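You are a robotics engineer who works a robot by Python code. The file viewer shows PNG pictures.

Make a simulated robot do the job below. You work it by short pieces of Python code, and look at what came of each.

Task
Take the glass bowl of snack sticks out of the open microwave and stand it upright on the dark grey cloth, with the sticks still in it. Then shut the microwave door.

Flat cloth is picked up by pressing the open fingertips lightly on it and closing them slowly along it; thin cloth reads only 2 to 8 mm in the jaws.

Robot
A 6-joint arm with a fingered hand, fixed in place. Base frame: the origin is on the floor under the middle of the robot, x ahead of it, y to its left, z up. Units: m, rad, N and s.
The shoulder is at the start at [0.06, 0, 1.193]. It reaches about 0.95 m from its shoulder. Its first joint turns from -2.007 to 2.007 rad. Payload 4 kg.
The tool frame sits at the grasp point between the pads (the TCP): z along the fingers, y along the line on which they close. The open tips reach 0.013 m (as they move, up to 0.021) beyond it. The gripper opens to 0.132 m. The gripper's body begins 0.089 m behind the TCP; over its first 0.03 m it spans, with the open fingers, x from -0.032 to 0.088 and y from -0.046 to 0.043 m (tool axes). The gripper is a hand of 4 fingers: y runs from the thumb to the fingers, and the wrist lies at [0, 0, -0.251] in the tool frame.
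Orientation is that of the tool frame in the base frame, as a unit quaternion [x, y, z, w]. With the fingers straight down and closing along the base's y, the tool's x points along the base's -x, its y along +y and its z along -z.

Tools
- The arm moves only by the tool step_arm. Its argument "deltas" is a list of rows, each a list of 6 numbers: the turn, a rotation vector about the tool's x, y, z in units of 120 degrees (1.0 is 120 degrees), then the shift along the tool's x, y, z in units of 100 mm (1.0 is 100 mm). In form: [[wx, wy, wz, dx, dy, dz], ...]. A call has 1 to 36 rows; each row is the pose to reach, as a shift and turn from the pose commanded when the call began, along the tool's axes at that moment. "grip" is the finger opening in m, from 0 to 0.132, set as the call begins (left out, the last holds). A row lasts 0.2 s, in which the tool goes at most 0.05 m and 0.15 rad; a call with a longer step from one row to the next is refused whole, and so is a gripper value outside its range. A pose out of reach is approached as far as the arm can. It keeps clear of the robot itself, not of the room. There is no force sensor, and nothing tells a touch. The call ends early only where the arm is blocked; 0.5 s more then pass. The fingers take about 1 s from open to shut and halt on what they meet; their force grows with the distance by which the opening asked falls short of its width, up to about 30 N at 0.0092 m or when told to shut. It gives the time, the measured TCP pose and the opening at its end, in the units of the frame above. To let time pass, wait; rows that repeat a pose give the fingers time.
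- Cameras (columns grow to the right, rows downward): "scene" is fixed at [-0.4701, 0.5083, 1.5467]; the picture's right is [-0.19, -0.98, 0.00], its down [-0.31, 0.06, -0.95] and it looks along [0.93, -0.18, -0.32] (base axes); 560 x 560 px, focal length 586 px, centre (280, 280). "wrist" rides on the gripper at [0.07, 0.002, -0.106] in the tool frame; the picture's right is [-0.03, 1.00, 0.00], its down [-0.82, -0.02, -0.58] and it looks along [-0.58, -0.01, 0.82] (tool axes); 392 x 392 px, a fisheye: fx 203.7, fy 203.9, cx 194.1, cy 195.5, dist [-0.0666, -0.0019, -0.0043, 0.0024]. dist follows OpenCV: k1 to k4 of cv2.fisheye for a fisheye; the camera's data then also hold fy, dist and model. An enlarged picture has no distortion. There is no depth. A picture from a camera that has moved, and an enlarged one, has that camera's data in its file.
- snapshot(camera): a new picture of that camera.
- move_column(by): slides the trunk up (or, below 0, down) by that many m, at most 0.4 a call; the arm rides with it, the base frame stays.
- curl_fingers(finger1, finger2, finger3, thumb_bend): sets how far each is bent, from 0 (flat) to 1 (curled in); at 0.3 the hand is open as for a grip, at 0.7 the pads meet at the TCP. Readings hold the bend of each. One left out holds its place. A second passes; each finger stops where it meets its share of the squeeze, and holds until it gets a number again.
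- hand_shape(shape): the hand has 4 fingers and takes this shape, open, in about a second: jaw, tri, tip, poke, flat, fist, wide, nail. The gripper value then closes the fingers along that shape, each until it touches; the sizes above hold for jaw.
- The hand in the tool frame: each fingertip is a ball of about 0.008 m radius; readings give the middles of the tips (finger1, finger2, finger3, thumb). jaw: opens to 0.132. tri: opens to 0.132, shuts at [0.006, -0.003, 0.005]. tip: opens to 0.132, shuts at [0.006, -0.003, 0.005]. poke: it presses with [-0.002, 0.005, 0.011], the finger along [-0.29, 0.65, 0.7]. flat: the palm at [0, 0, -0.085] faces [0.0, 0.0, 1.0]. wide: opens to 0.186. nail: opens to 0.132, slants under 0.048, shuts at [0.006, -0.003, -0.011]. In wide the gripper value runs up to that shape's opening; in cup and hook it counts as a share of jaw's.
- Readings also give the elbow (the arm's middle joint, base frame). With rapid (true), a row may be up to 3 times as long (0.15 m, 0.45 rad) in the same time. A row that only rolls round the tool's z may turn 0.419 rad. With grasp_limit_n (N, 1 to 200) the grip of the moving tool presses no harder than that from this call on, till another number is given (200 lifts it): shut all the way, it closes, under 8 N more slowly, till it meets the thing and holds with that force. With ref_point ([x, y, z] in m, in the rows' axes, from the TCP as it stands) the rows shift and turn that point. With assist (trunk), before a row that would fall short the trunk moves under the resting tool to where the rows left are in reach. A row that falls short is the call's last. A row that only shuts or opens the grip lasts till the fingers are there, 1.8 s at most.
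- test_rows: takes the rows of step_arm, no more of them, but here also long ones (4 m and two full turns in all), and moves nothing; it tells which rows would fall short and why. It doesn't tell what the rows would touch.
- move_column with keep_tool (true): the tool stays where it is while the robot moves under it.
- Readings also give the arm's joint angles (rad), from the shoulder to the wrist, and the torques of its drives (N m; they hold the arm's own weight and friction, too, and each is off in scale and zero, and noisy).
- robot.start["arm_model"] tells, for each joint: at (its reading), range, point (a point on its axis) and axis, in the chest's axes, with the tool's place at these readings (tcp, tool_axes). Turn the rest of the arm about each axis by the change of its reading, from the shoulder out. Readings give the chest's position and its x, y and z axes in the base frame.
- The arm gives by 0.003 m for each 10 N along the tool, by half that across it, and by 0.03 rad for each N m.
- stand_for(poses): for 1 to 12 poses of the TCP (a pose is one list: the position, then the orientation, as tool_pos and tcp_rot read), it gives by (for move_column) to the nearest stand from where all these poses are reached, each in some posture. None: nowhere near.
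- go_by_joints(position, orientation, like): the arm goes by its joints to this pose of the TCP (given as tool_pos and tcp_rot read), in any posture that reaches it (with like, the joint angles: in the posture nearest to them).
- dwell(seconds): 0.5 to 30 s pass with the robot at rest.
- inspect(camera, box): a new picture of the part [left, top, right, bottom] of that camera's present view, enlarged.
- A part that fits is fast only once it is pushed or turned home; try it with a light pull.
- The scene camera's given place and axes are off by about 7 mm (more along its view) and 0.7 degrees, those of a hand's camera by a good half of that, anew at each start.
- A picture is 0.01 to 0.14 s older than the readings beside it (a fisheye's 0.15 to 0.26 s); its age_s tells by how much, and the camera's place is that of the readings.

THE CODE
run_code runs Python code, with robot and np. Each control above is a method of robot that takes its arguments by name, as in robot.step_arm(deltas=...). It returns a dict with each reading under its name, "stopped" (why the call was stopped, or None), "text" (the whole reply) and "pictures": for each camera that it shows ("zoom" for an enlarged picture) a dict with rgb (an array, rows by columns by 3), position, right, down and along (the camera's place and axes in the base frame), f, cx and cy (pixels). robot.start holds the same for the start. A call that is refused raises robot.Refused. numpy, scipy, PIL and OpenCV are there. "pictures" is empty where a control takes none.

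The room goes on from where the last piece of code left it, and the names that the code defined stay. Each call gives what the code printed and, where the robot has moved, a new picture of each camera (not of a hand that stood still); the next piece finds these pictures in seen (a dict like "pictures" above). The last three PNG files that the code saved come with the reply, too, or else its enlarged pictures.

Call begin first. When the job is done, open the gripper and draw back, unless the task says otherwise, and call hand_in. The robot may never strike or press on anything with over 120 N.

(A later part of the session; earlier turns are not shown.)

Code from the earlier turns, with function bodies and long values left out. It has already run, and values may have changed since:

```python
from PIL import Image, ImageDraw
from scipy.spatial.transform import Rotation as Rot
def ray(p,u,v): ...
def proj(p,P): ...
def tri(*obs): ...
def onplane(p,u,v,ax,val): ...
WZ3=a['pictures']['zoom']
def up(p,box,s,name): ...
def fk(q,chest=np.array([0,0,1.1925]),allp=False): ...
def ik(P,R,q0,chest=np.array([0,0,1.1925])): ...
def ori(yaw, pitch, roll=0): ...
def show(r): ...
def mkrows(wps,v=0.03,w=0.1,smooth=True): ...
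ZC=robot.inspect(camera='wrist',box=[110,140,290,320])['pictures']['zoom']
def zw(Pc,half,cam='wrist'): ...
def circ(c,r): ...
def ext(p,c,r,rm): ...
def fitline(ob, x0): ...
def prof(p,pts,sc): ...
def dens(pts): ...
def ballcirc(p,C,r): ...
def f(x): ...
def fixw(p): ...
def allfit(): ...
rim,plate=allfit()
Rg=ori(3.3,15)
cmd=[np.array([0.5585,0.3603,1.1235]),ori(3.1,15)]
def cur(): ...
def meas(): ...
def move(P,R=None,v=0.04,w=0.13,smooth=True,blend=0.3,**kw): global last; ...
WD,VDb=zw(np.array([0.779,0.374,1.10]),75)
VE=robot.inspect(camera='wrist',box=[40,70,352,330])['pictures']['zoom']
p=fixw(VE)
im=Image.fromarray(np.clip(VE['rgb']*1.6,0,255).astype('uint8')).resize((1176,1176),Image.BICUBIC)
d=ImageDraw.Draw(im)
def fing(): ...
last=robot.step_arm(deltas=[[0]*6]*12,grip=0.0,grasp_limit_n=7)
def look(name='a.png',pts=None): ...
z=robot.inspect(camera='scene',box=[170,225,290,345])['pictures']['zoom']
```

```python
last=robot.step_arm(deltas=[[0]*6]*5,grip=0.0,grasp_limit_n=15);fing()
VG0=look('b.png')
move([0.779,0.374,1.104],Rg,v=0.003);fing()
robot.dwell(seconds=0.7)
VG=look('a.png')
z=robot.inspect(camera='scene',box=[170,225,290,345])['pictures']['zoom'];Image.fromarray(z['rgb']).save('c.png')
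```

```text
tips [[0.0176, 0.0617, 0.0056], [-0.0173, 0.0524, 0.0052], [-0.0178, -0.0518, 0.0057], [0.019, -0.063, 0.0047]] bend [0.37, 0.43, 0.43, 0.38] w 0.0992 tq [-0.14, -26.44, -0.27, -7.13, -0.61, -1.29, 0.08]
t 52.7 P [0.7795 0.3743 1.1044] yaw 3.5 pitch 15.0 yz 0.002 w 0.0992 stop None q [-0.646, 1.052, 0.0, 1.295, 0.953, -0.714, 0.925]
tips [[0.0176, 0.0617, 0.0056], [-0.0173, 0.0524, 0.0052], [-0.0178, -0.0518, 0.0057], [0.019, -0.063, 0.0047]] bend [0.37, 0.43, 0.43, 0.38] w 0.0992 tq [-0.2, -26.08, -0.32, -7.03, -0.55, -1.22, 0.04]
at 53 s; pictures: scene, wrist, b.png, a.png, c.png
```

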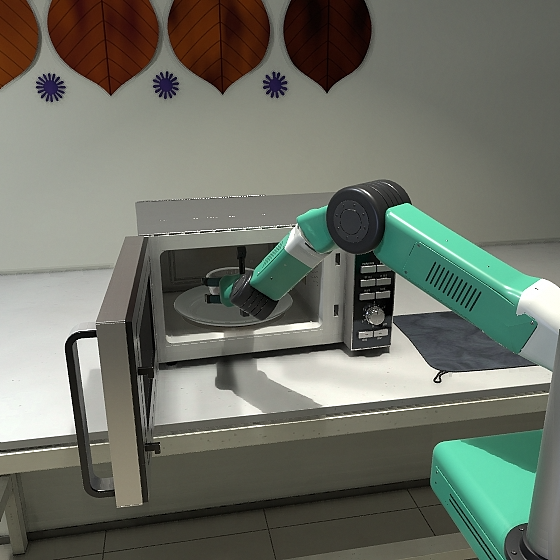

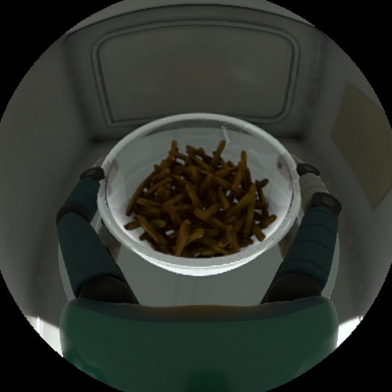

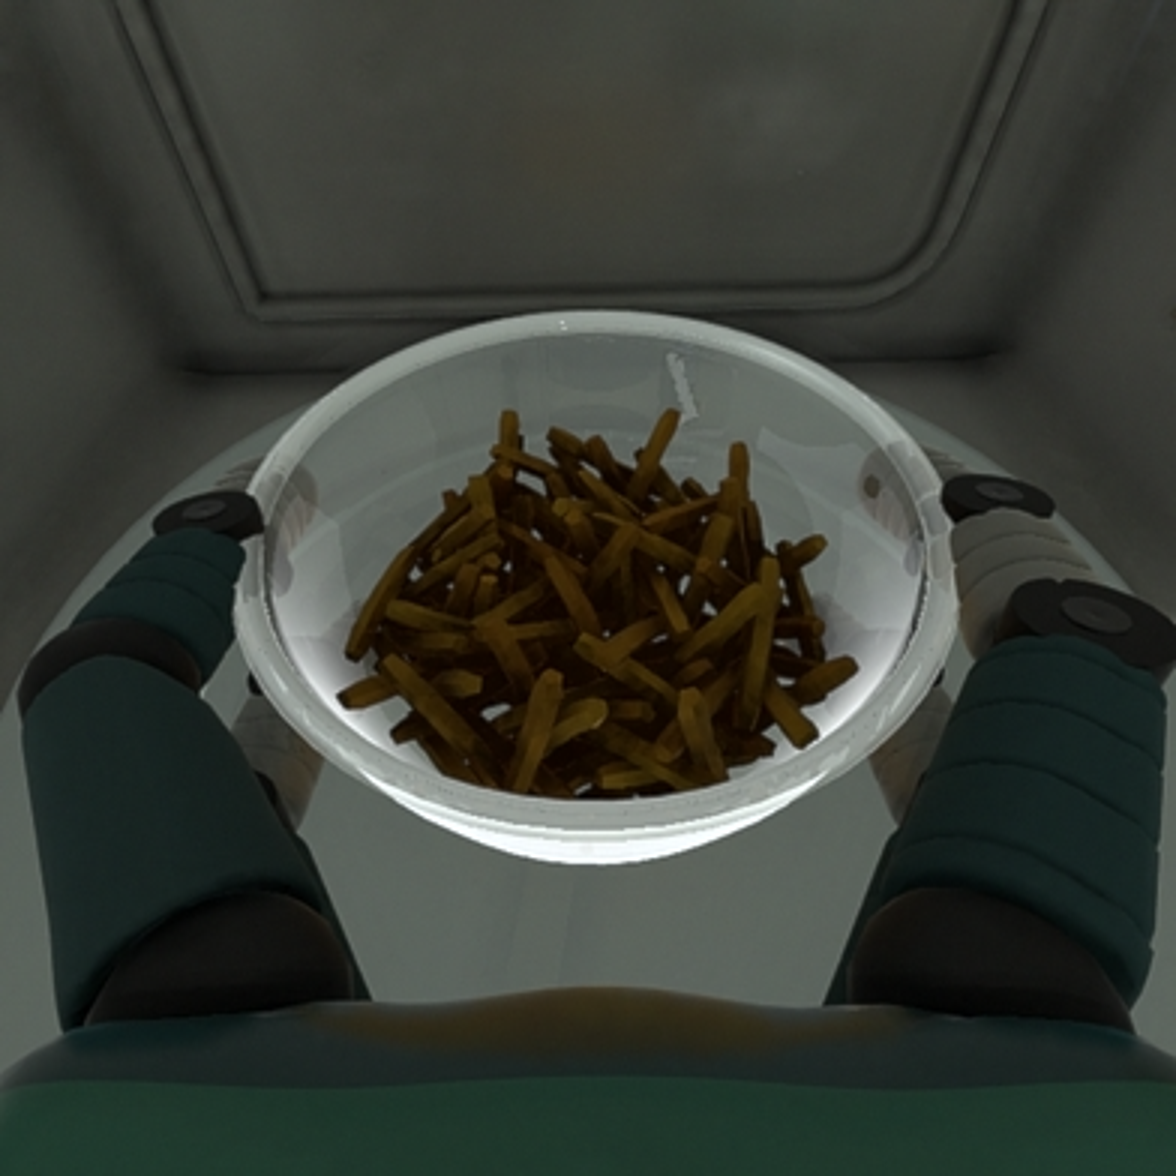

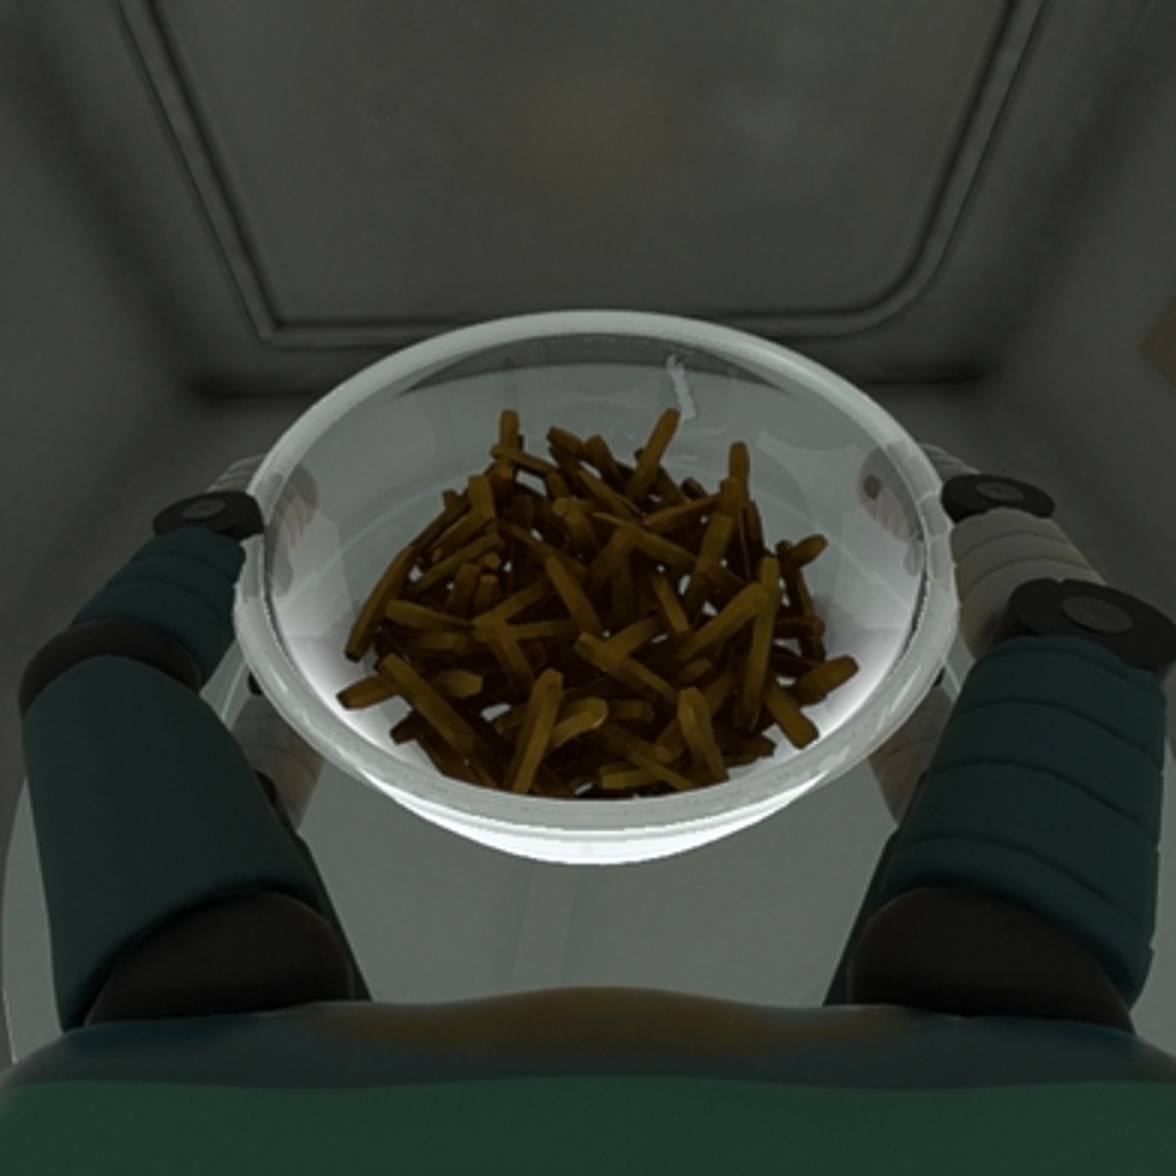

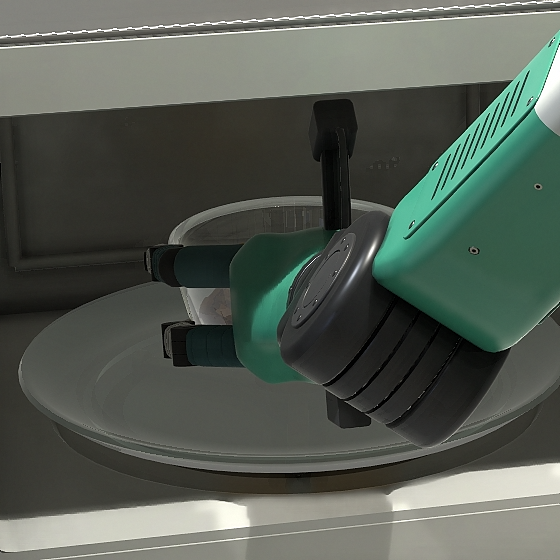

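```python
move([0.705,0.370,1.106],Rg,v=0.012);fing()
move([0.68,0.3685,1.125],Rg,v=0.012)
move([0.53,0.36,1.135],Rg,v=0.02);fing()
robot.dwell(seconds=0.5)
VH=look('a.png')
z=robot.inspect(camera='scene',box=[150,220,330,400])['pictures']['zoom'];Image.fromarray(z['rgb']).save('c.png')
# cloth with corrected camera
zc=fixw(ZC)
print('far right',tri((zc,205,45),(fixw(WZ3),190,108)))
print('near right',tri((zc,328,139),(fixw(WZ3),140,54)))
for uv in [(205,45),(57,169),(328,139),(178,303)]: print(onplane(zc,*uv,2,0.995))
```

```text
t 55.6 P [0.7043 0.3697 1.1048] yaw 3.1 pitch 15.0 yz 0.001 w 0.0992 stop None q [-0.724, 0.932, 0.0, 1.599, 0.906, -0.867, 1.084]
tips [[0.0176, 0.0617, 0.0056], [-0.0173, 0.0524, 0.0052], [-0.0178, -0.0518, 0.0057], [0.019, -0.063, 0.0047]] bend [0.37, 0.43, 0.44, 0.38] w 0.0992 tq [-0.07, -24.38, -0.28, -6.25, -0.62, -1.47, 0.11]
t 56.9 P [0.6793 0.3687 1.1257] yaw 3.1 pitch 15.0 yz 0.001 w 0.0991 stop None q [-0.756, 0.86, 0.0, 1.688, 0.929, -0.892, 1.087]
t 59.6 P [0.5287 0.3596 1.135 ] yaw 3.2 pitch 15.0 yz -0.000 w 0.099 stop None q [-0.99, 0.689, 0.0, 2.103, 1.044, -1.115, 1.26]
tips [[0.0176, 0.0617, 0.0056], [-0.0173, 0.0524, 0.0052], [-0.0178, -0.0518, 0.0057], [0.019, -0.063, 0.0047]] bend [0.37, 0.43, 0.44, 0.38] w 0.099 tq [-0.26, -19.52, -0.28, -4.57, -0.32, -1.56, 0.04]
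far right (array([ 0.8099, -0.4078,  0.9839]), [0.0006, 0.0006])
near right (array([ 0.4918, -0.3769,  0.9904]), [0.0014, 0.0014])
[ 0.8031 -0.3986  0.995 ]
[ 0.7873 -0.0085  0.995 ]
[ 0.4905 -0.3747  0.995 ]
[ 0.5026 -0.0125  0.995 ]
at 60 s; pictures: scene, wrist, a.png, c.png
```

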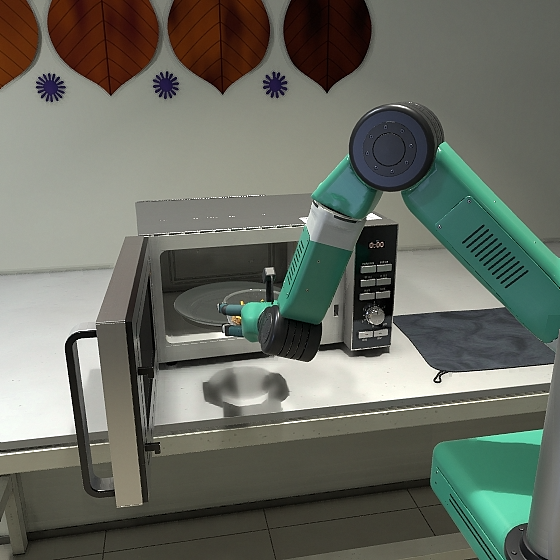

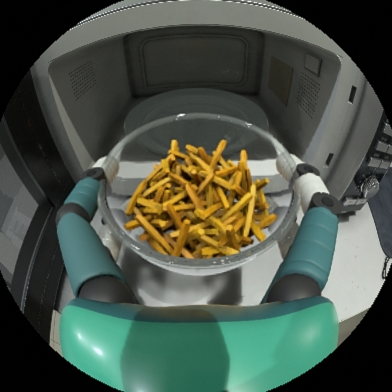

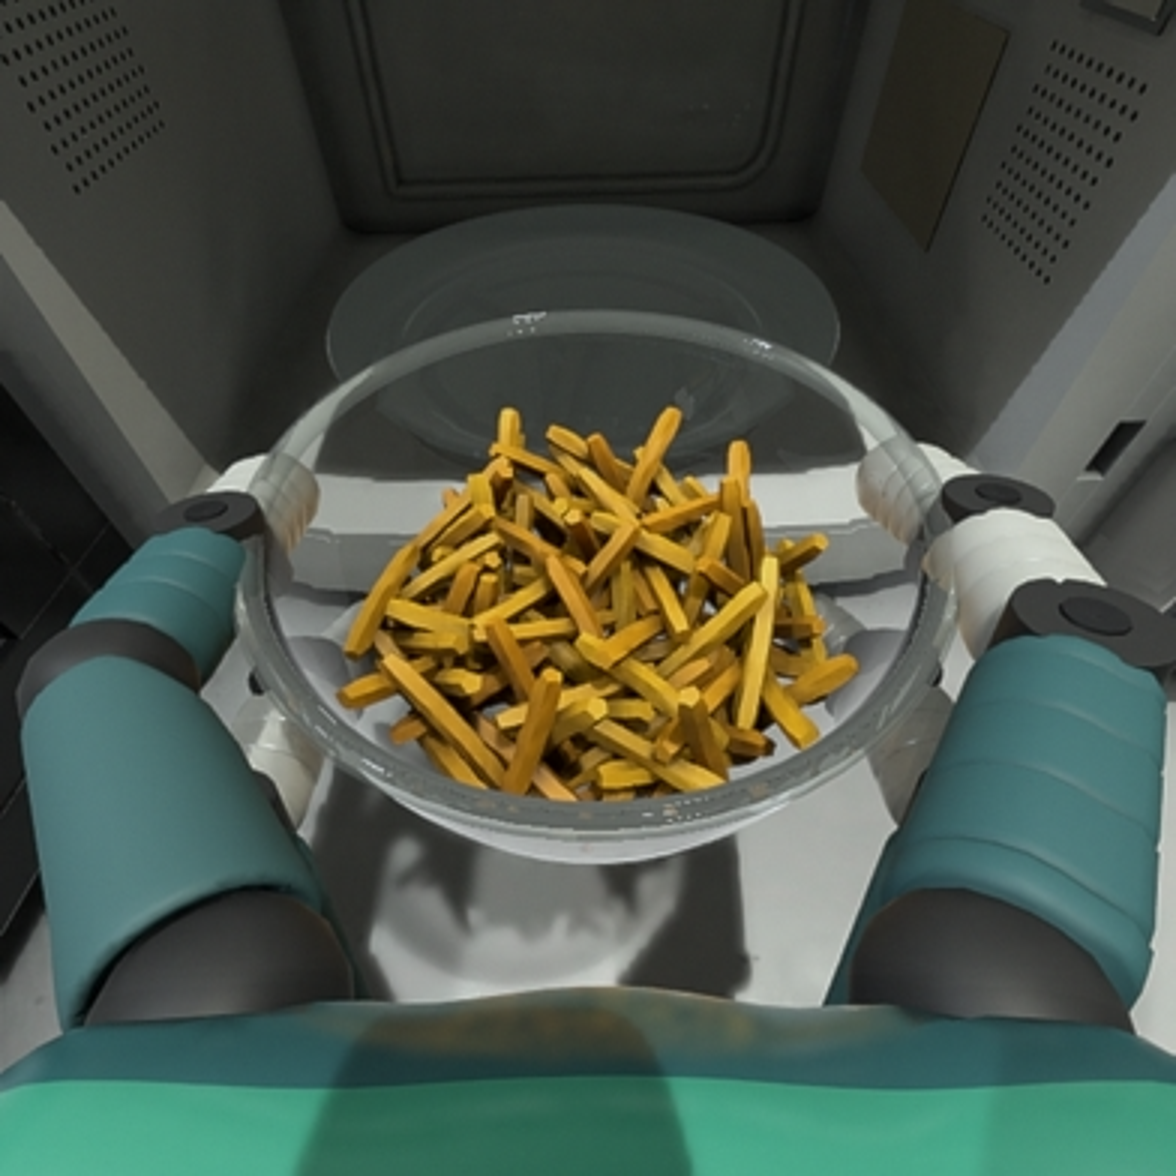

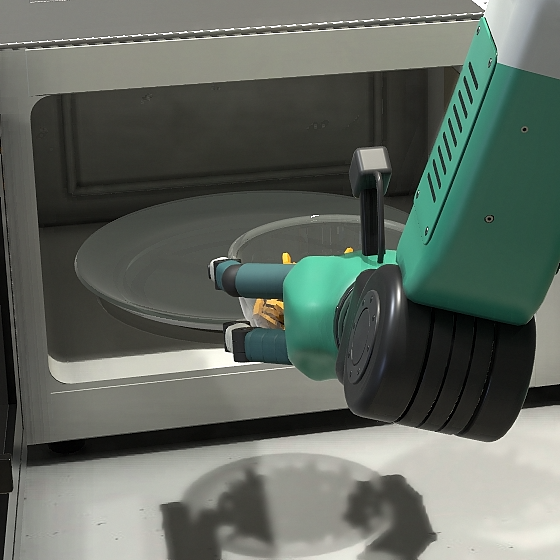

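```python
def checkpath(wps,n=6):
    q=np.array(last['joint angles']);Pa,Ra=cur()
    ch=np.array([0,0,last['chest position'][2]+0.001])
    for Pb,Rb in wps:
        Pb=np.array(Pb);rv=Rot.from_matrix(Ra.T@Rb).as_rotvec()
        for s in np.linspace(0,1,n+1)[1:]:
            q,e=ik(Pa+(Pb-Pa)*s,Ra@Rot.from_rotvec(rv*s).as_matrix(),q,ch);pts=fk(q,ch,allp=True)[2]
            print((Pa+(Pb-Pa)*s).round(3),q.round(2),round(e,4),'wrist',pts[5].round(2),'elbow',pts[3].round(2))
        Pa,Ra=Pb,Rb;print()
Rp=ori(-12,15)
wps=[([0.52,0.34,1.36],Rg),([0.60,-0.17,1.36],Rp),([0.645,-0.20,1.03],Rp)]
checkpath(wps)
print(robot.test_rows(deltas=mkrows(wps,v=0.04,smooth=False))['text'])
```

```text
[0.528 0.357 1.172] [-0.99  0.6   0.    2.11  1.08 -1.07  1.18] 0.0 wrist [0.29 0.34 1.24] elbow [0.2  0.21 1.49]
[0.526 0.353 1.21 ] [-0.99  0.51  0.    2.1   1.13 -1.03  1.08] 0.0 wrist [0.28 0.34 1.28] elbow [0.18 0.19 1.51]
[0.525 0.35  1.248] [-0.99  0.43  0.    2.08  1.19 -0.99  0.97] 0.0 wrist [0.28 0.34 1.31] elbow [0.17 0.16 1.53]
[0.523 0.347 1.285] [-0.98  0.35  0.    2.05  1.26 -0.95  0.84] 0.0 wrist [0.28 0.33 1.35] elbow [0.15 0.14 1.55]
[0.522 0.343 1.322] [-0.98  0.28  0.    2.    1.34 -0.92  0.71] 0.0 wrist [0.28 0.33 1.39] elbow [0.14 0.12 1.56]
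[0.52 0.34 1.36] [-0.98  0.23  0.    1.95  1.42 -0.89  0.57] 0.0 wrist [0.28 0.33 1.43] elbow [0.13 0.1  1.56]

[0.533 0.255 1.36 ] [-0.83  0.11  0.    2.11  1.31 -0.82  0.65] 0.0 wrist [0.29 0.25 1.43] elbow [0.11 0.06 1.58]
[0.547 0.17  1.36 ] [-0.63  0.01  0.    2.22  1.15 -0.71  0.74] 0.0 wrist [0.3  0.18 1.43] elbow [0.09 0.03 1.58]
[0.56  0.085 1.36 ] [-0.38 -0.04  0.    2.29  0.9  -0.58  0.89] 0.0 wrist [0.32 0.1  1.43] elbow [0.08 0.01 1.58]
[0.573 0.    1.36 ] [-0.11 -0.05  0.    2.3   0.51 -0.46  1.16] 0.0 wrist [0.33 0.03 1.43] elbow [0.08 0.   1.58]
[ 0.587 -0.085  1.36 ] [ 0.16 -0.01  0.    2.25  0.02 -0.41  1.55] 0.0 wrist [ 0.35 -0.05  1.43] elbow [ 0.09 -0.01  1.58]
[ 0.6  -0.17  1.36] [ 0.38  0.07  0.    2.16 -0.4  -0.42  1.9 ] 0.0 wrist [ 0.36 -0.12  1.43] elbow [ 0.12 -0.02  1.58]

[ 0.607 -0.175  1.305] [ 0.38  0.18  0.    2.23 -0.3  -0.6   1.78] 0.0 wrist [ 0.37 -0.12  1.37] elbow [ 0.16 -0.04  1.57]
[ 0.615 -0.18   1.25 ] [ 0.39  0.31  0.    2.28 -0.25 -0.77  1.7 ] 0.0 wrist [ 0.38 -0.13  1.32] elbow [ 0.2  -0.06  1.55]
[ 0.622 -0.185  1.195] [ 0.39  0.46  0.    2.3  -0.22 -0.94  1.65] 0.0 wrist [ 0.38 -0.13  1.26] elbow [ 0.25 -0.08  1.53]
[ 0.63 -0.19  1.14] [ 0.4   0.62  0.    2.3  -0.21 -1.08  1.62] 0.0 wrist [ 0.39 -0.14  1.21] elbow [ 0.3  -0.1   1.49]
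[ 0.638 -0.195  1.085] [ 0.4   0.78  0.    2.26 -0.2  -1.2   1.59] 0.0 wrist [ 0.4  -0.14  1.15] elbow [ 0.34 -0.12  1.44]
[ 0.645 -0.2    1.03 ] [ 0.41  0.93  0.    2.19 -0.2  -1.29  1.57] 0.0 wrist [ 0.41 -0.15  1.1 ] elbow [ 0.37 -0.13  1.39]

every row is in reach
fingertips at the last pose, as now bent (base frame): [[0.643, -0.262, 1.045], [0.636, -0.25, 1.01], [0.658, -0.149, 1.01], [0.669, -0.14, 1.046]]
at 60 s; pictures: scene, wrist
```

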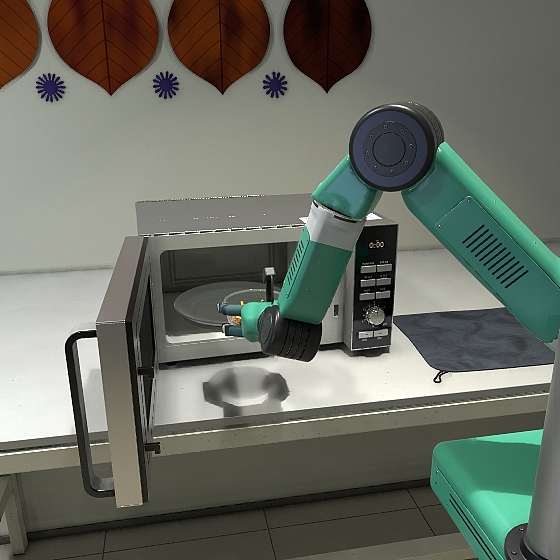

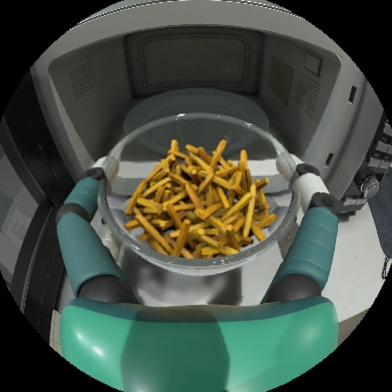

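```python
move([0.52,0.34,1.36],Rg,v=0.025);fing()
move([0.60,-0.17,1.36],Rp,v=0.028);fing()
robot.dwell(seconds=0.5)
WE=robot.snapshot(camera='wrist')['pictures']['wrist']
VI=robot.inspect(camera='wrist',box=[50,60,342,330])['pictures']['zoom']
Image.fromarray(VI['rgb']).resize((1176,1176),Image.BICUBIC).save('b.png')
move([0.645,-0.20,1.13],Rp,v=0.025);fing()
robot.dwell(seconds=0.5)
VJ=robot.inspect(camera='wrist',box=[50,60,342,330])['pictures']['zoom']
Image.fromarray(VJ['rgb']).resize((1176,1176),Image.BICUBIC).save('a.png')
ZJ=robot.inspect(camera='scene',box=[400,230,560,390])['pictures']['zoom'];Image.fromarray(ZJ['rgb']).save('c.png')
```

```text
t 63.5 P [0.5215 0.3402 1.3595] yaw 3.0 pitch 15.1 yz 0.000 w 0.099 stop None q [-0.981, 0.227, 0.0, 1.944, 1.424, -0.895, 0.565]
tips [[0.0176, 0.0617, 0.0056], [-0.0173, 0.0524, 0.0052], [-0.0177, -0.0509, 0.0057], [0.0184, -0.0629, 0.0054]] bend [0.37, 0.43, 0.44, 0.38] w 0.099 tq [-0.07, -14.43, -0.29, -7.27, -1.14, -0.86, 0.08]
t 69.8 P [ 0.6012 -0.1713  1.3584] yaw -11.8 pitch 15.1 yz -0.004 w 0.0989 stop None q [0.38, 0.077, 0.0, 2.15, -0.424, -0.422, 1.918]
tips [[0.0176, 0.0617, 0.0056], [-0.0173, 0.0524, 0.0052], [-0.0177, -0.0509, 0.0057], [0.0184, -0.0629, 0.0054]] bend [0.37, 0.43, 0.44, 0.39] w 0.0989 tq [-0.08, -11.25, -0.28, -7.96, 0.36, -1.54, 0.02]
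t 73.6 P [ 0.6462 -0.2006  1.1278] yaw -11.7 pitch 15.2 yz -0.003 w 0.0983 stop None q [0.407, 0.665, 0.0, 2.227, -0.223, -1.063, 1.63]
tips [[0.0176, 0.0617, 0.0056], [-0.0179, 0.0515, 0.005], [-0.0177, -0.0509, 0.0057], [0.0194, -0.062, 0.0054]] bend [0.37, 0.44, 0.44, 0.39] w 0.0983 tq [0.22, -18.69, -0.26, -4.84, 0.09, -1.63, 0.08]
at 74 s; pictures: scene, wrist, b.png, a.png, c.png
```

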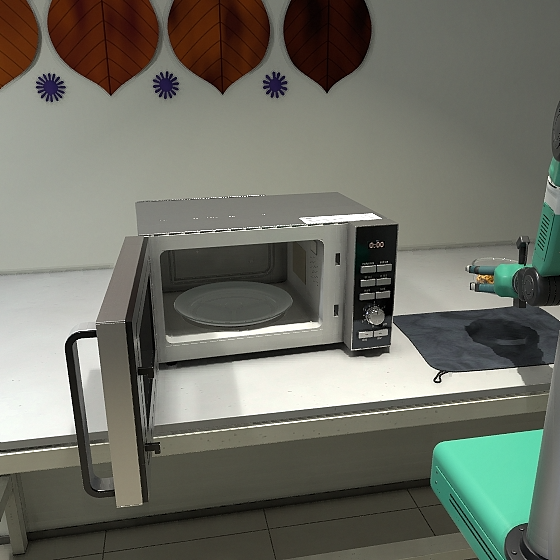

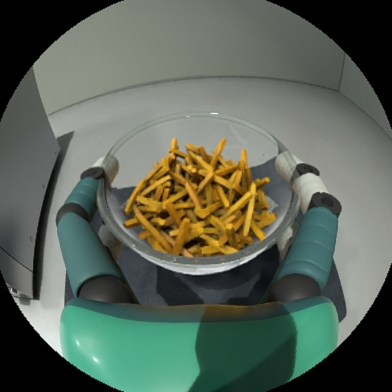

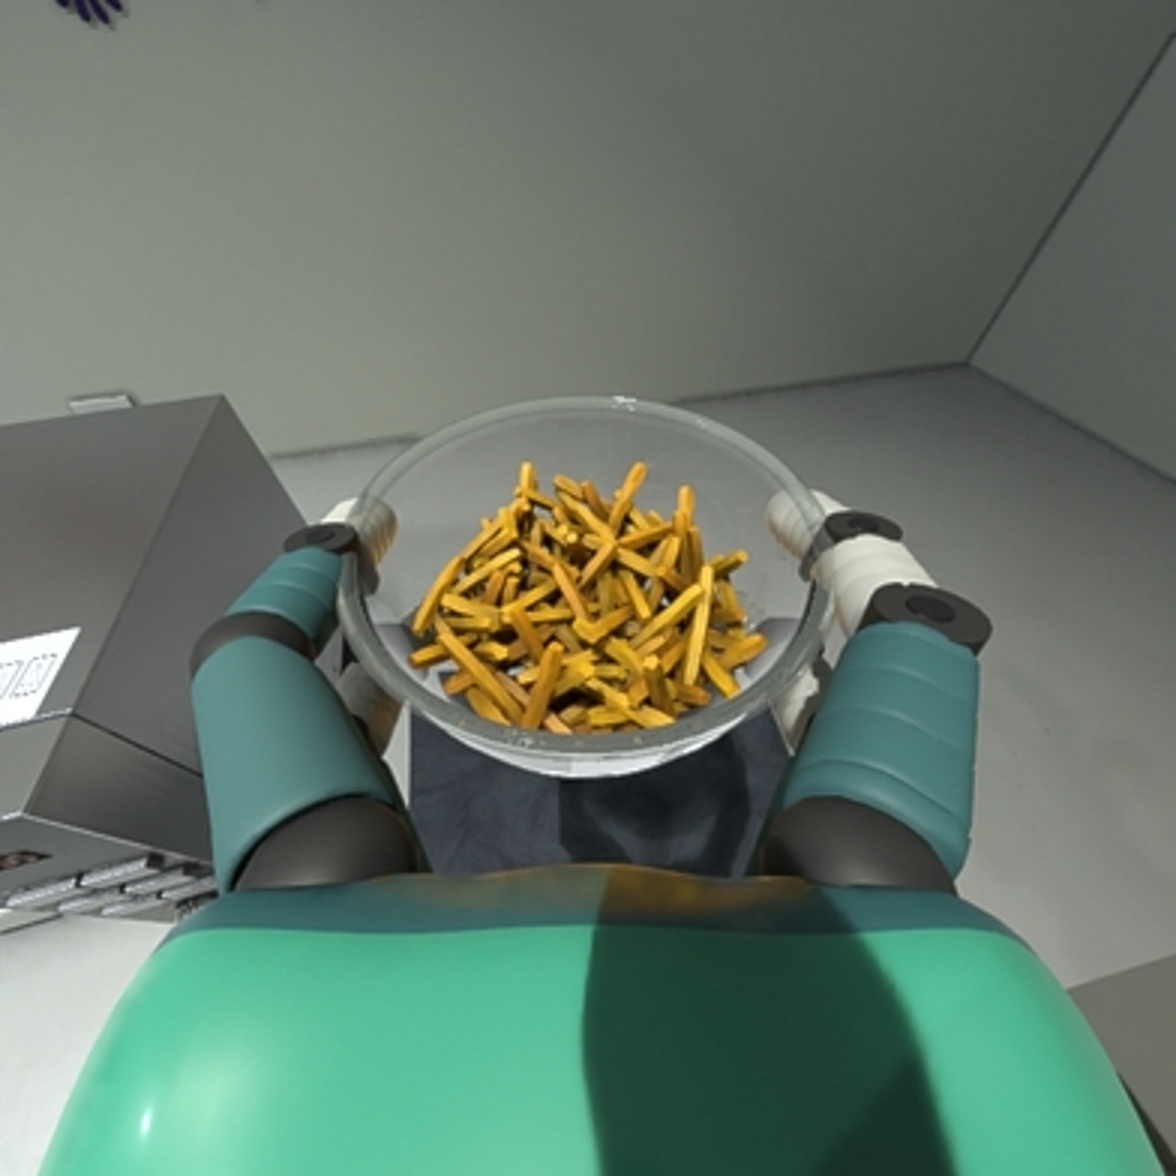

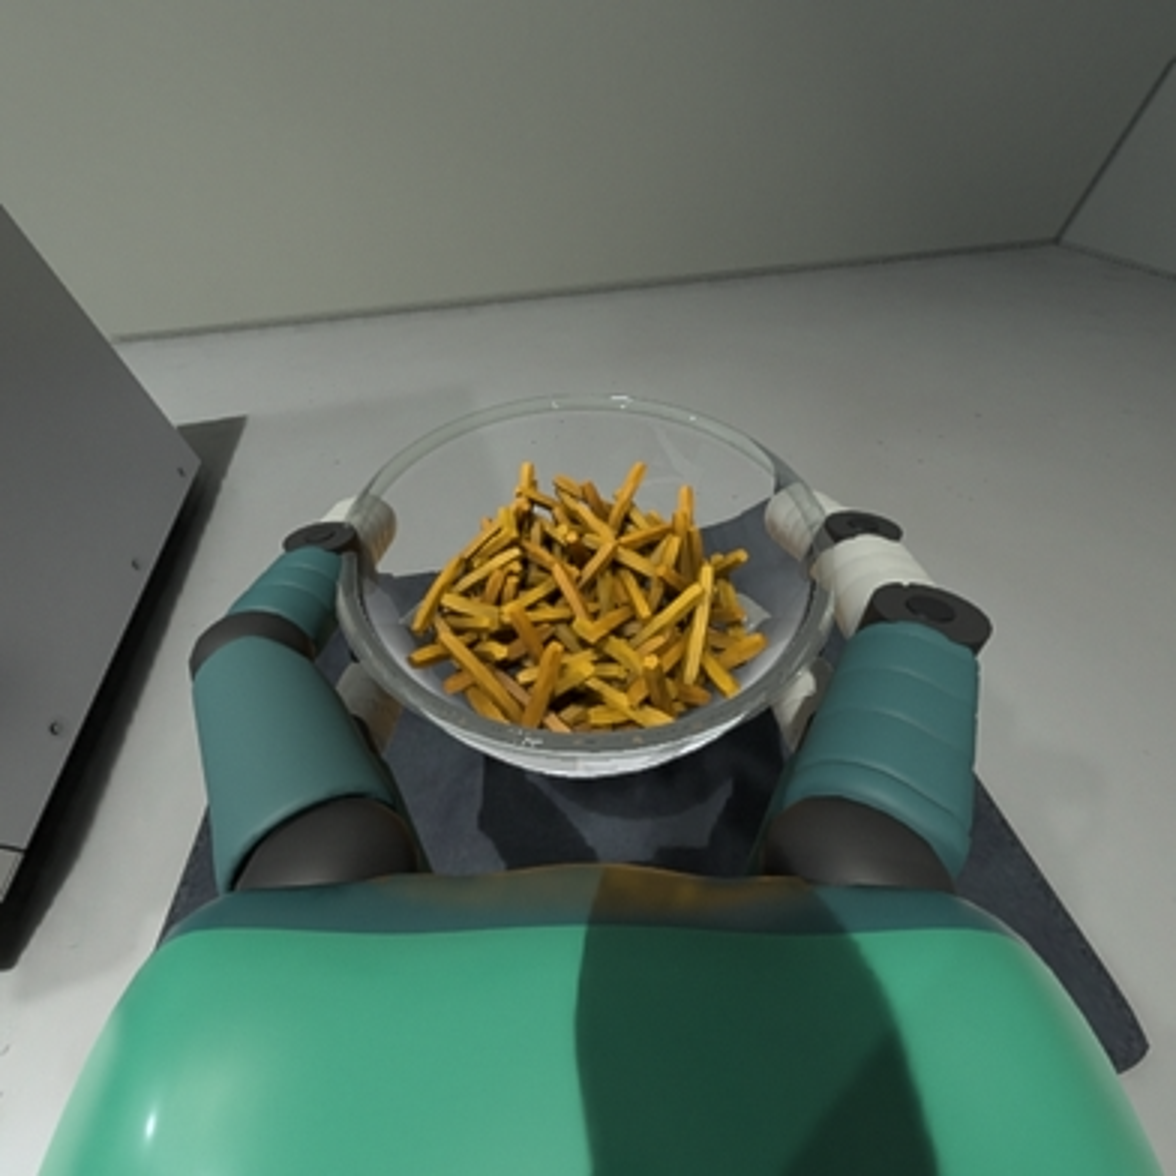

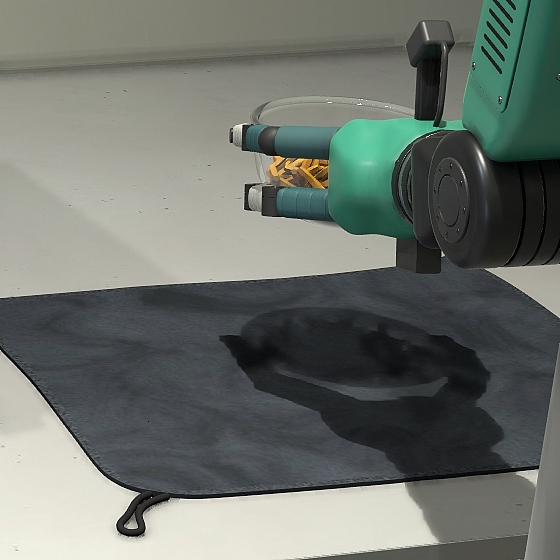

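```python
vj=fixw(VJ)
print('near right',tri((zc,328,140),(vj,1146/3,1058/3)))
print('far right',tri((zc,205,45),(vj,790/3,495/3)))
move([0.645,-0.20,1.055],Rp,v=0.012);fing()
for z in [1.049,1.044,1.040]:
    move([0.645,-0.20,z],Rp,v=0.003,blend=0.1);print('   ',last['joint torques'],last['gripper_width'])
robot.dwell(seconds=0.5)
VK=look('a.png')
ZK=robot.inspect(camera='scene',box=[455,270,555,370])['pictures']['zoom'];Image.fromarray(ZK['rgb']).save('c.png')
```

```text
near right (array([ 0.49  , -0.3818,  0.9824]), [0.0004, 0.0004])
far right (array([ 0.7867, -0.3825,  1.0195]), [0.0027, 0.0027])
t 76.6 P [ 0.6461 -0.1995  1.055 ] yaw -11.7 pitch 15.1 yz -0.003 w 0.0983 stop None q [0.405, 0.864, 0.0, 2.203, -0.204, -1.234, 1.59]
tips [[0.0176, 0.0617, 0.0056], [-0.0179, 0.0515, 0.005], [-0.0182, -0.0515, 0.0049], [0.018, -0.063, 0.0049]] bend [0.37, 0.44, 0.44, 0.39] w 0.0983 tq [-0.11, -20.93, -0.26, -3.29, 0.07, -1.51, 0.09]
t 78.0 P [ 0.6465 -0.1989  1.0509] yaw -11.9 pitch 15.2 yz -0.002 w 0.0983 stop None q [0.408, 0.88, 0.0, 2.201, -0.208, -1.246, 1.587]
    [-0.12, -20.75, -0.3, -3.35, 0.05, -1.56, 0.08] 0.0983
t 79.1 P [ 0.6464 -0.1999  1.0434] yaw -11.9 pitch 15.2 yz -0.002 w 0.0982 stop None q [0.407, 0.895, 0.0, 2.197, -0.206, -1.26, 1.585]
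    [-0.23, -20.59, -0.26, -3.5, 0.12, -1.64, 0.05] 0.0982
t 80.0 P [ 0.6456 -0.2003  1.0401] yaw -12.1 pitch 14.7 yz -0.004 w 0.0982 stop None q [0.401, 0.911, 0.0, 2.197, -0.19, -1.283, 1.58]
    [-0.47, -20.61, -0.31, -2.91, 0.14, -1.67, 0.04] 0.0982
at 81 s; pictures: scene, wrist, a.png, c.png
```

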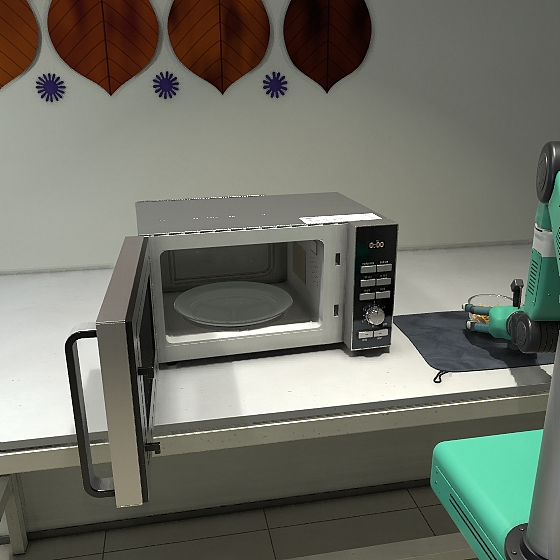

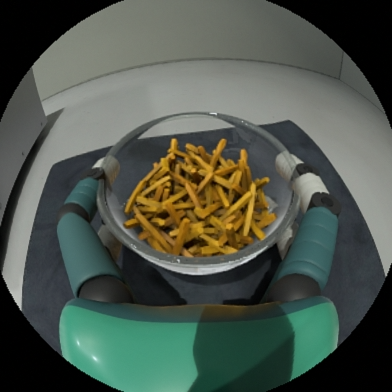

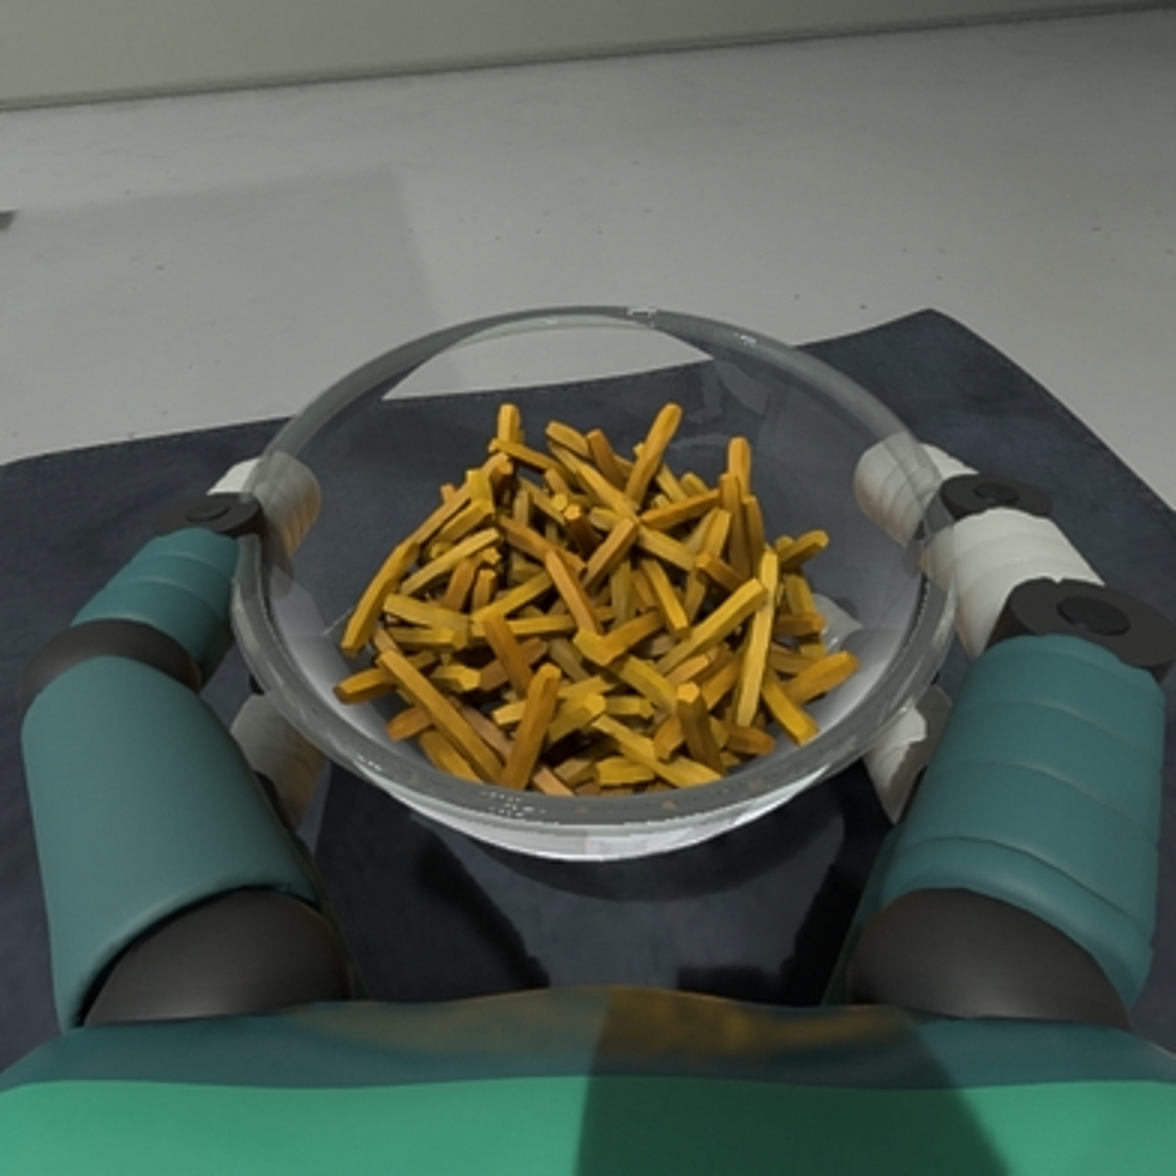

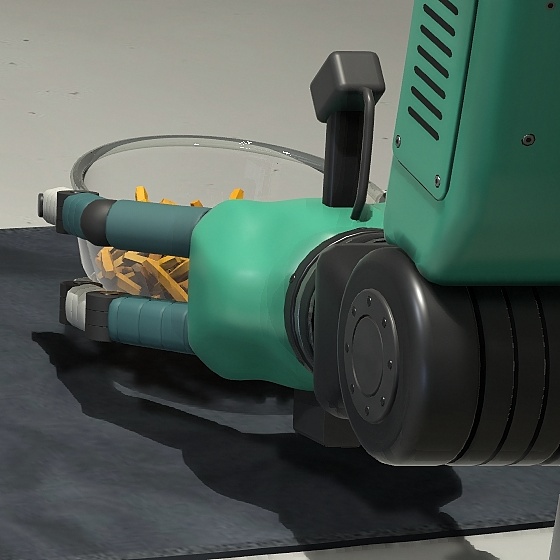

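```python
print('far right',tri((zc,205,45),(fixw(VK),930/3,308/3)))
z=1.040
while z>1.016:
    z-=0.002
    move([0.645,-0.20,z],Rp,v=0.003,blend=0.05);print('   z',round(z,3),last['joint torques'],last['gripper_width'])
    if last['joint torques'][5]>-1.15 or last['stopped']: break
robot.dwell(seconds=0.5)
VL=look('a.png')
ZK=robot.inspect(camera='scene',box=[455,270,555,370])['pictures']['zoom'];Image.fromarray(ZK['rgb']).save('c.png')
```

```text
far right (array([ 0.8046, -0.398 ,  0.9936]), [0.0017, 0.0017])
t 81.2 P [ 0.6451 -0.1985  1.0385] yaw -12.1 pitch 14.7 yz -0.004 w 0.0982 stop None q [0.401, 0.915, 0.0, 2.196, -0.19, -1.285, 1.58]
   z 1.038 [-0.24, -20.64, -0.24, -3.4, 0.1, -1.67, 0.05] 0.0982
t 81.9 P [ 0.6467 -0.1989  1.0371] yaw -12.1 pitch 14.7 yz -0.004 w 0.0982 stop None q [0.401, 0.922, 0.0, 2.192, -0.19, -1.288, 1.58]
   z 1.036 [-0.14, -20.62, -0.26, -3.38, 0.08, -1.68, 0.04] 0.0982
t 82.7 P [ 0.6463 -0.2003  1.0351] yaw -12.1 pitch 14.7 yz -0.004 w 0.0982 stop None q [0.405, 0.927, 0.0, 2.19, -0.192, -1.292, 1.578]
   z 1.034 [0.04, -20.77, -0.21, -3.21, 0.01, -1.53, 0.09] 0.0982
t 83.4 P [ 0.646  -0.1989  1.0325] yaw -12.1 pitch 14.7 yz -0.004 w 0.0982 stop None q [0.401, 0.932, 0.0, 2.189, -0.19, -1.295, 1.578]
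   z 1.032 [-0.23, -20.78, -0.26, -3.08, 0.15, -1.63, 0.07] 0.0982
t 84.1 P [ 0.6455 -0.1995  1.0291] yaw -12.1 pitch 14.7 yz -0.004 w 0.0982 stop None q [0.401, 0.939, 0.0, 2.189, -0.19, -1.3, 1.576]
   z 1.03 [-0.27, -20.76, -0.23, -3.24, 0.09, -1.67, 0.06] 0.0982
t 84.7 P [ 0.6459 -0.2     1.0282] yaw -12.1 pitch 14.7 yz -0.004 w 0.0982 stop None q [0.401, 0.942, 0.0, 2.187, -0.19, -1.304, 1.576]
   z 1.028 [-0.1, -20.74, -0.28, -3.32, 0.08, -1.67, 0.04] 0.0982
t 85.5 P [ 0.6473 -0.2006  1.0264] yaw -12.1 pitch 14.7 yz -0.004 w 0.0982 stop None q [0.403, 0.949, 0.0, 2.183, -0.19, -1.306, 1.576]
   z 1.026 [-0.43, -20.8, -0.29, -3.23, 0.16, -1.67, 0.05] 0.0982
t 86.2 P [ 0.6458 -0.1988  1.0238] yaw -12.4 pitch 15.1 yz 0.007 w 0.0982 stop None q [0.4, 0.949, 0.0, 2.183, -0.185, -1.299, 1.566]
   z 1.024 [-0.46, -20.84, -0.29, -3.25, 0.14, -1.53, 0.09] 0.0982
t 86.8 P [ 0.6471 -0.1993  1.0228] yaw -12.4 pitch 15.1 yz 0.007 w 0.0982 stop None q [0.4, 0.953, 0.0, 2.18, -0.185, -1.3, 1.566]
   z 1.022 [-0.23, -20.41, -0.34, -2.95, 0.1, -1.42, 0.04] 0.0982
t 87.3 P [ 0.6457 -0.2004  1.0228] yaw -12.4 pitch 15.0 yz 0.007 w 0.0981 stop None q [0.403, 0.958, 0.0, 2.18, -0.188, -1.306, 1.566]
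   z 1.02 [0.73, -17.47, -0.29, -1.14, 0.2, -0.3, 0.08] 0.0981
at 88 s; pictures: scene, wrist, a.png, c.png
```

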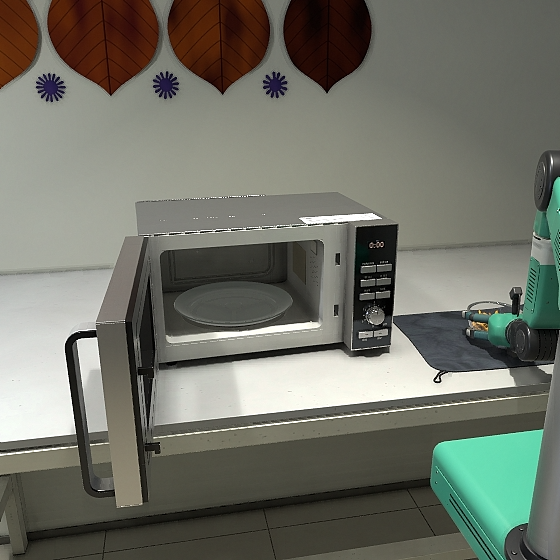

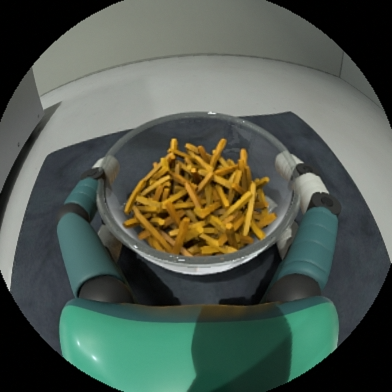

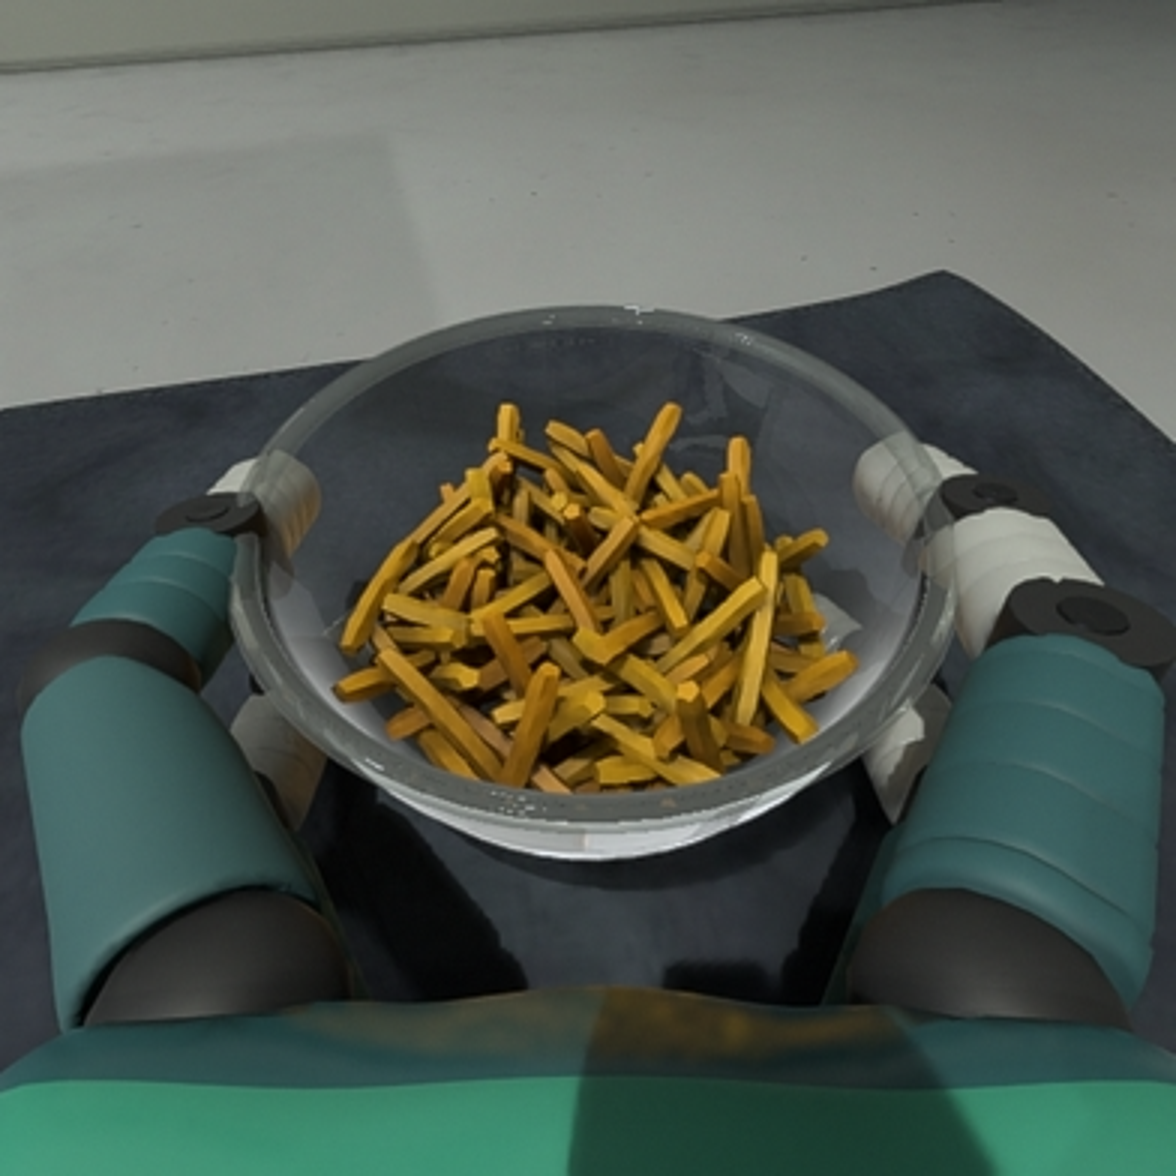

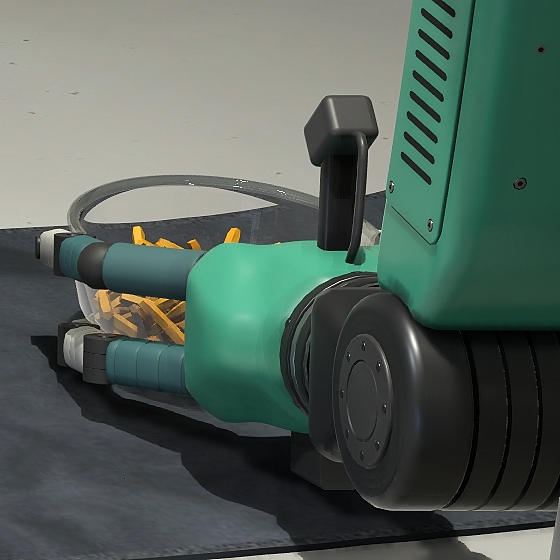

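```python
for g in [0.105,0.12,0.14,0.16]:
    last=robot.step_arm(deltas=[[0]*6]*3,grip=g);fing()
robot.dwell(seconds=0.5)
VM=look('a.png')
```

```text
tips [[0.0184, 0.063, 0.0053], [-0.0181, 0.0599, 0.0064], [-0.0179, -0.0599, 0.0045], [0.0192, -0.064, 0.0052]] bend [0.37, 0.39, 0.39, 0.37] w 0.1068 tq [0.04, -20.22, -0.23, -2.47, 0.13, -1.23, 0.07]
tips [[0.0178, 0.0678, 0.0058], [-0.0173, 0.0683, 0.0052], [-0.0186, -0.0676, 0.0052], [0.019, -0.0684, 0.0051]] bend [0.34, 0.34, 0.34, 0.34] w 0.1197 tq [-0.17, -19.85, -0.26, -2.4, 0.05, -1.07, 0.09]
tips [[0.0182, 0.0776, 0.0026], [-0.018, 0.0773, 0.0028], [-0.0177, -0.0774, 0.0034], [0.0189, -0.0779, 0.0024]] bend [0.27, 0.27, 0.27, 0.27] w 0.1342 tq [-0.12, -19.79, -0.25, -2.45, 0.06, -1.09, 0.08]
tips [[0.0178, 0.0876, -0.0035], [-0.0174, 0.0877, -0.005], [-0.0177, -0.0888, -0.003], [0.0189, -0.0882, -0.0035]] bend [0.17, 0.17, 0.17, 0.08] w 0.1613 tq [-0.16, -19.81, -0.31, -2.32, 0.06, -1.1, 0.08]
at 98 s; pictures: scene, wrist, a.png
```

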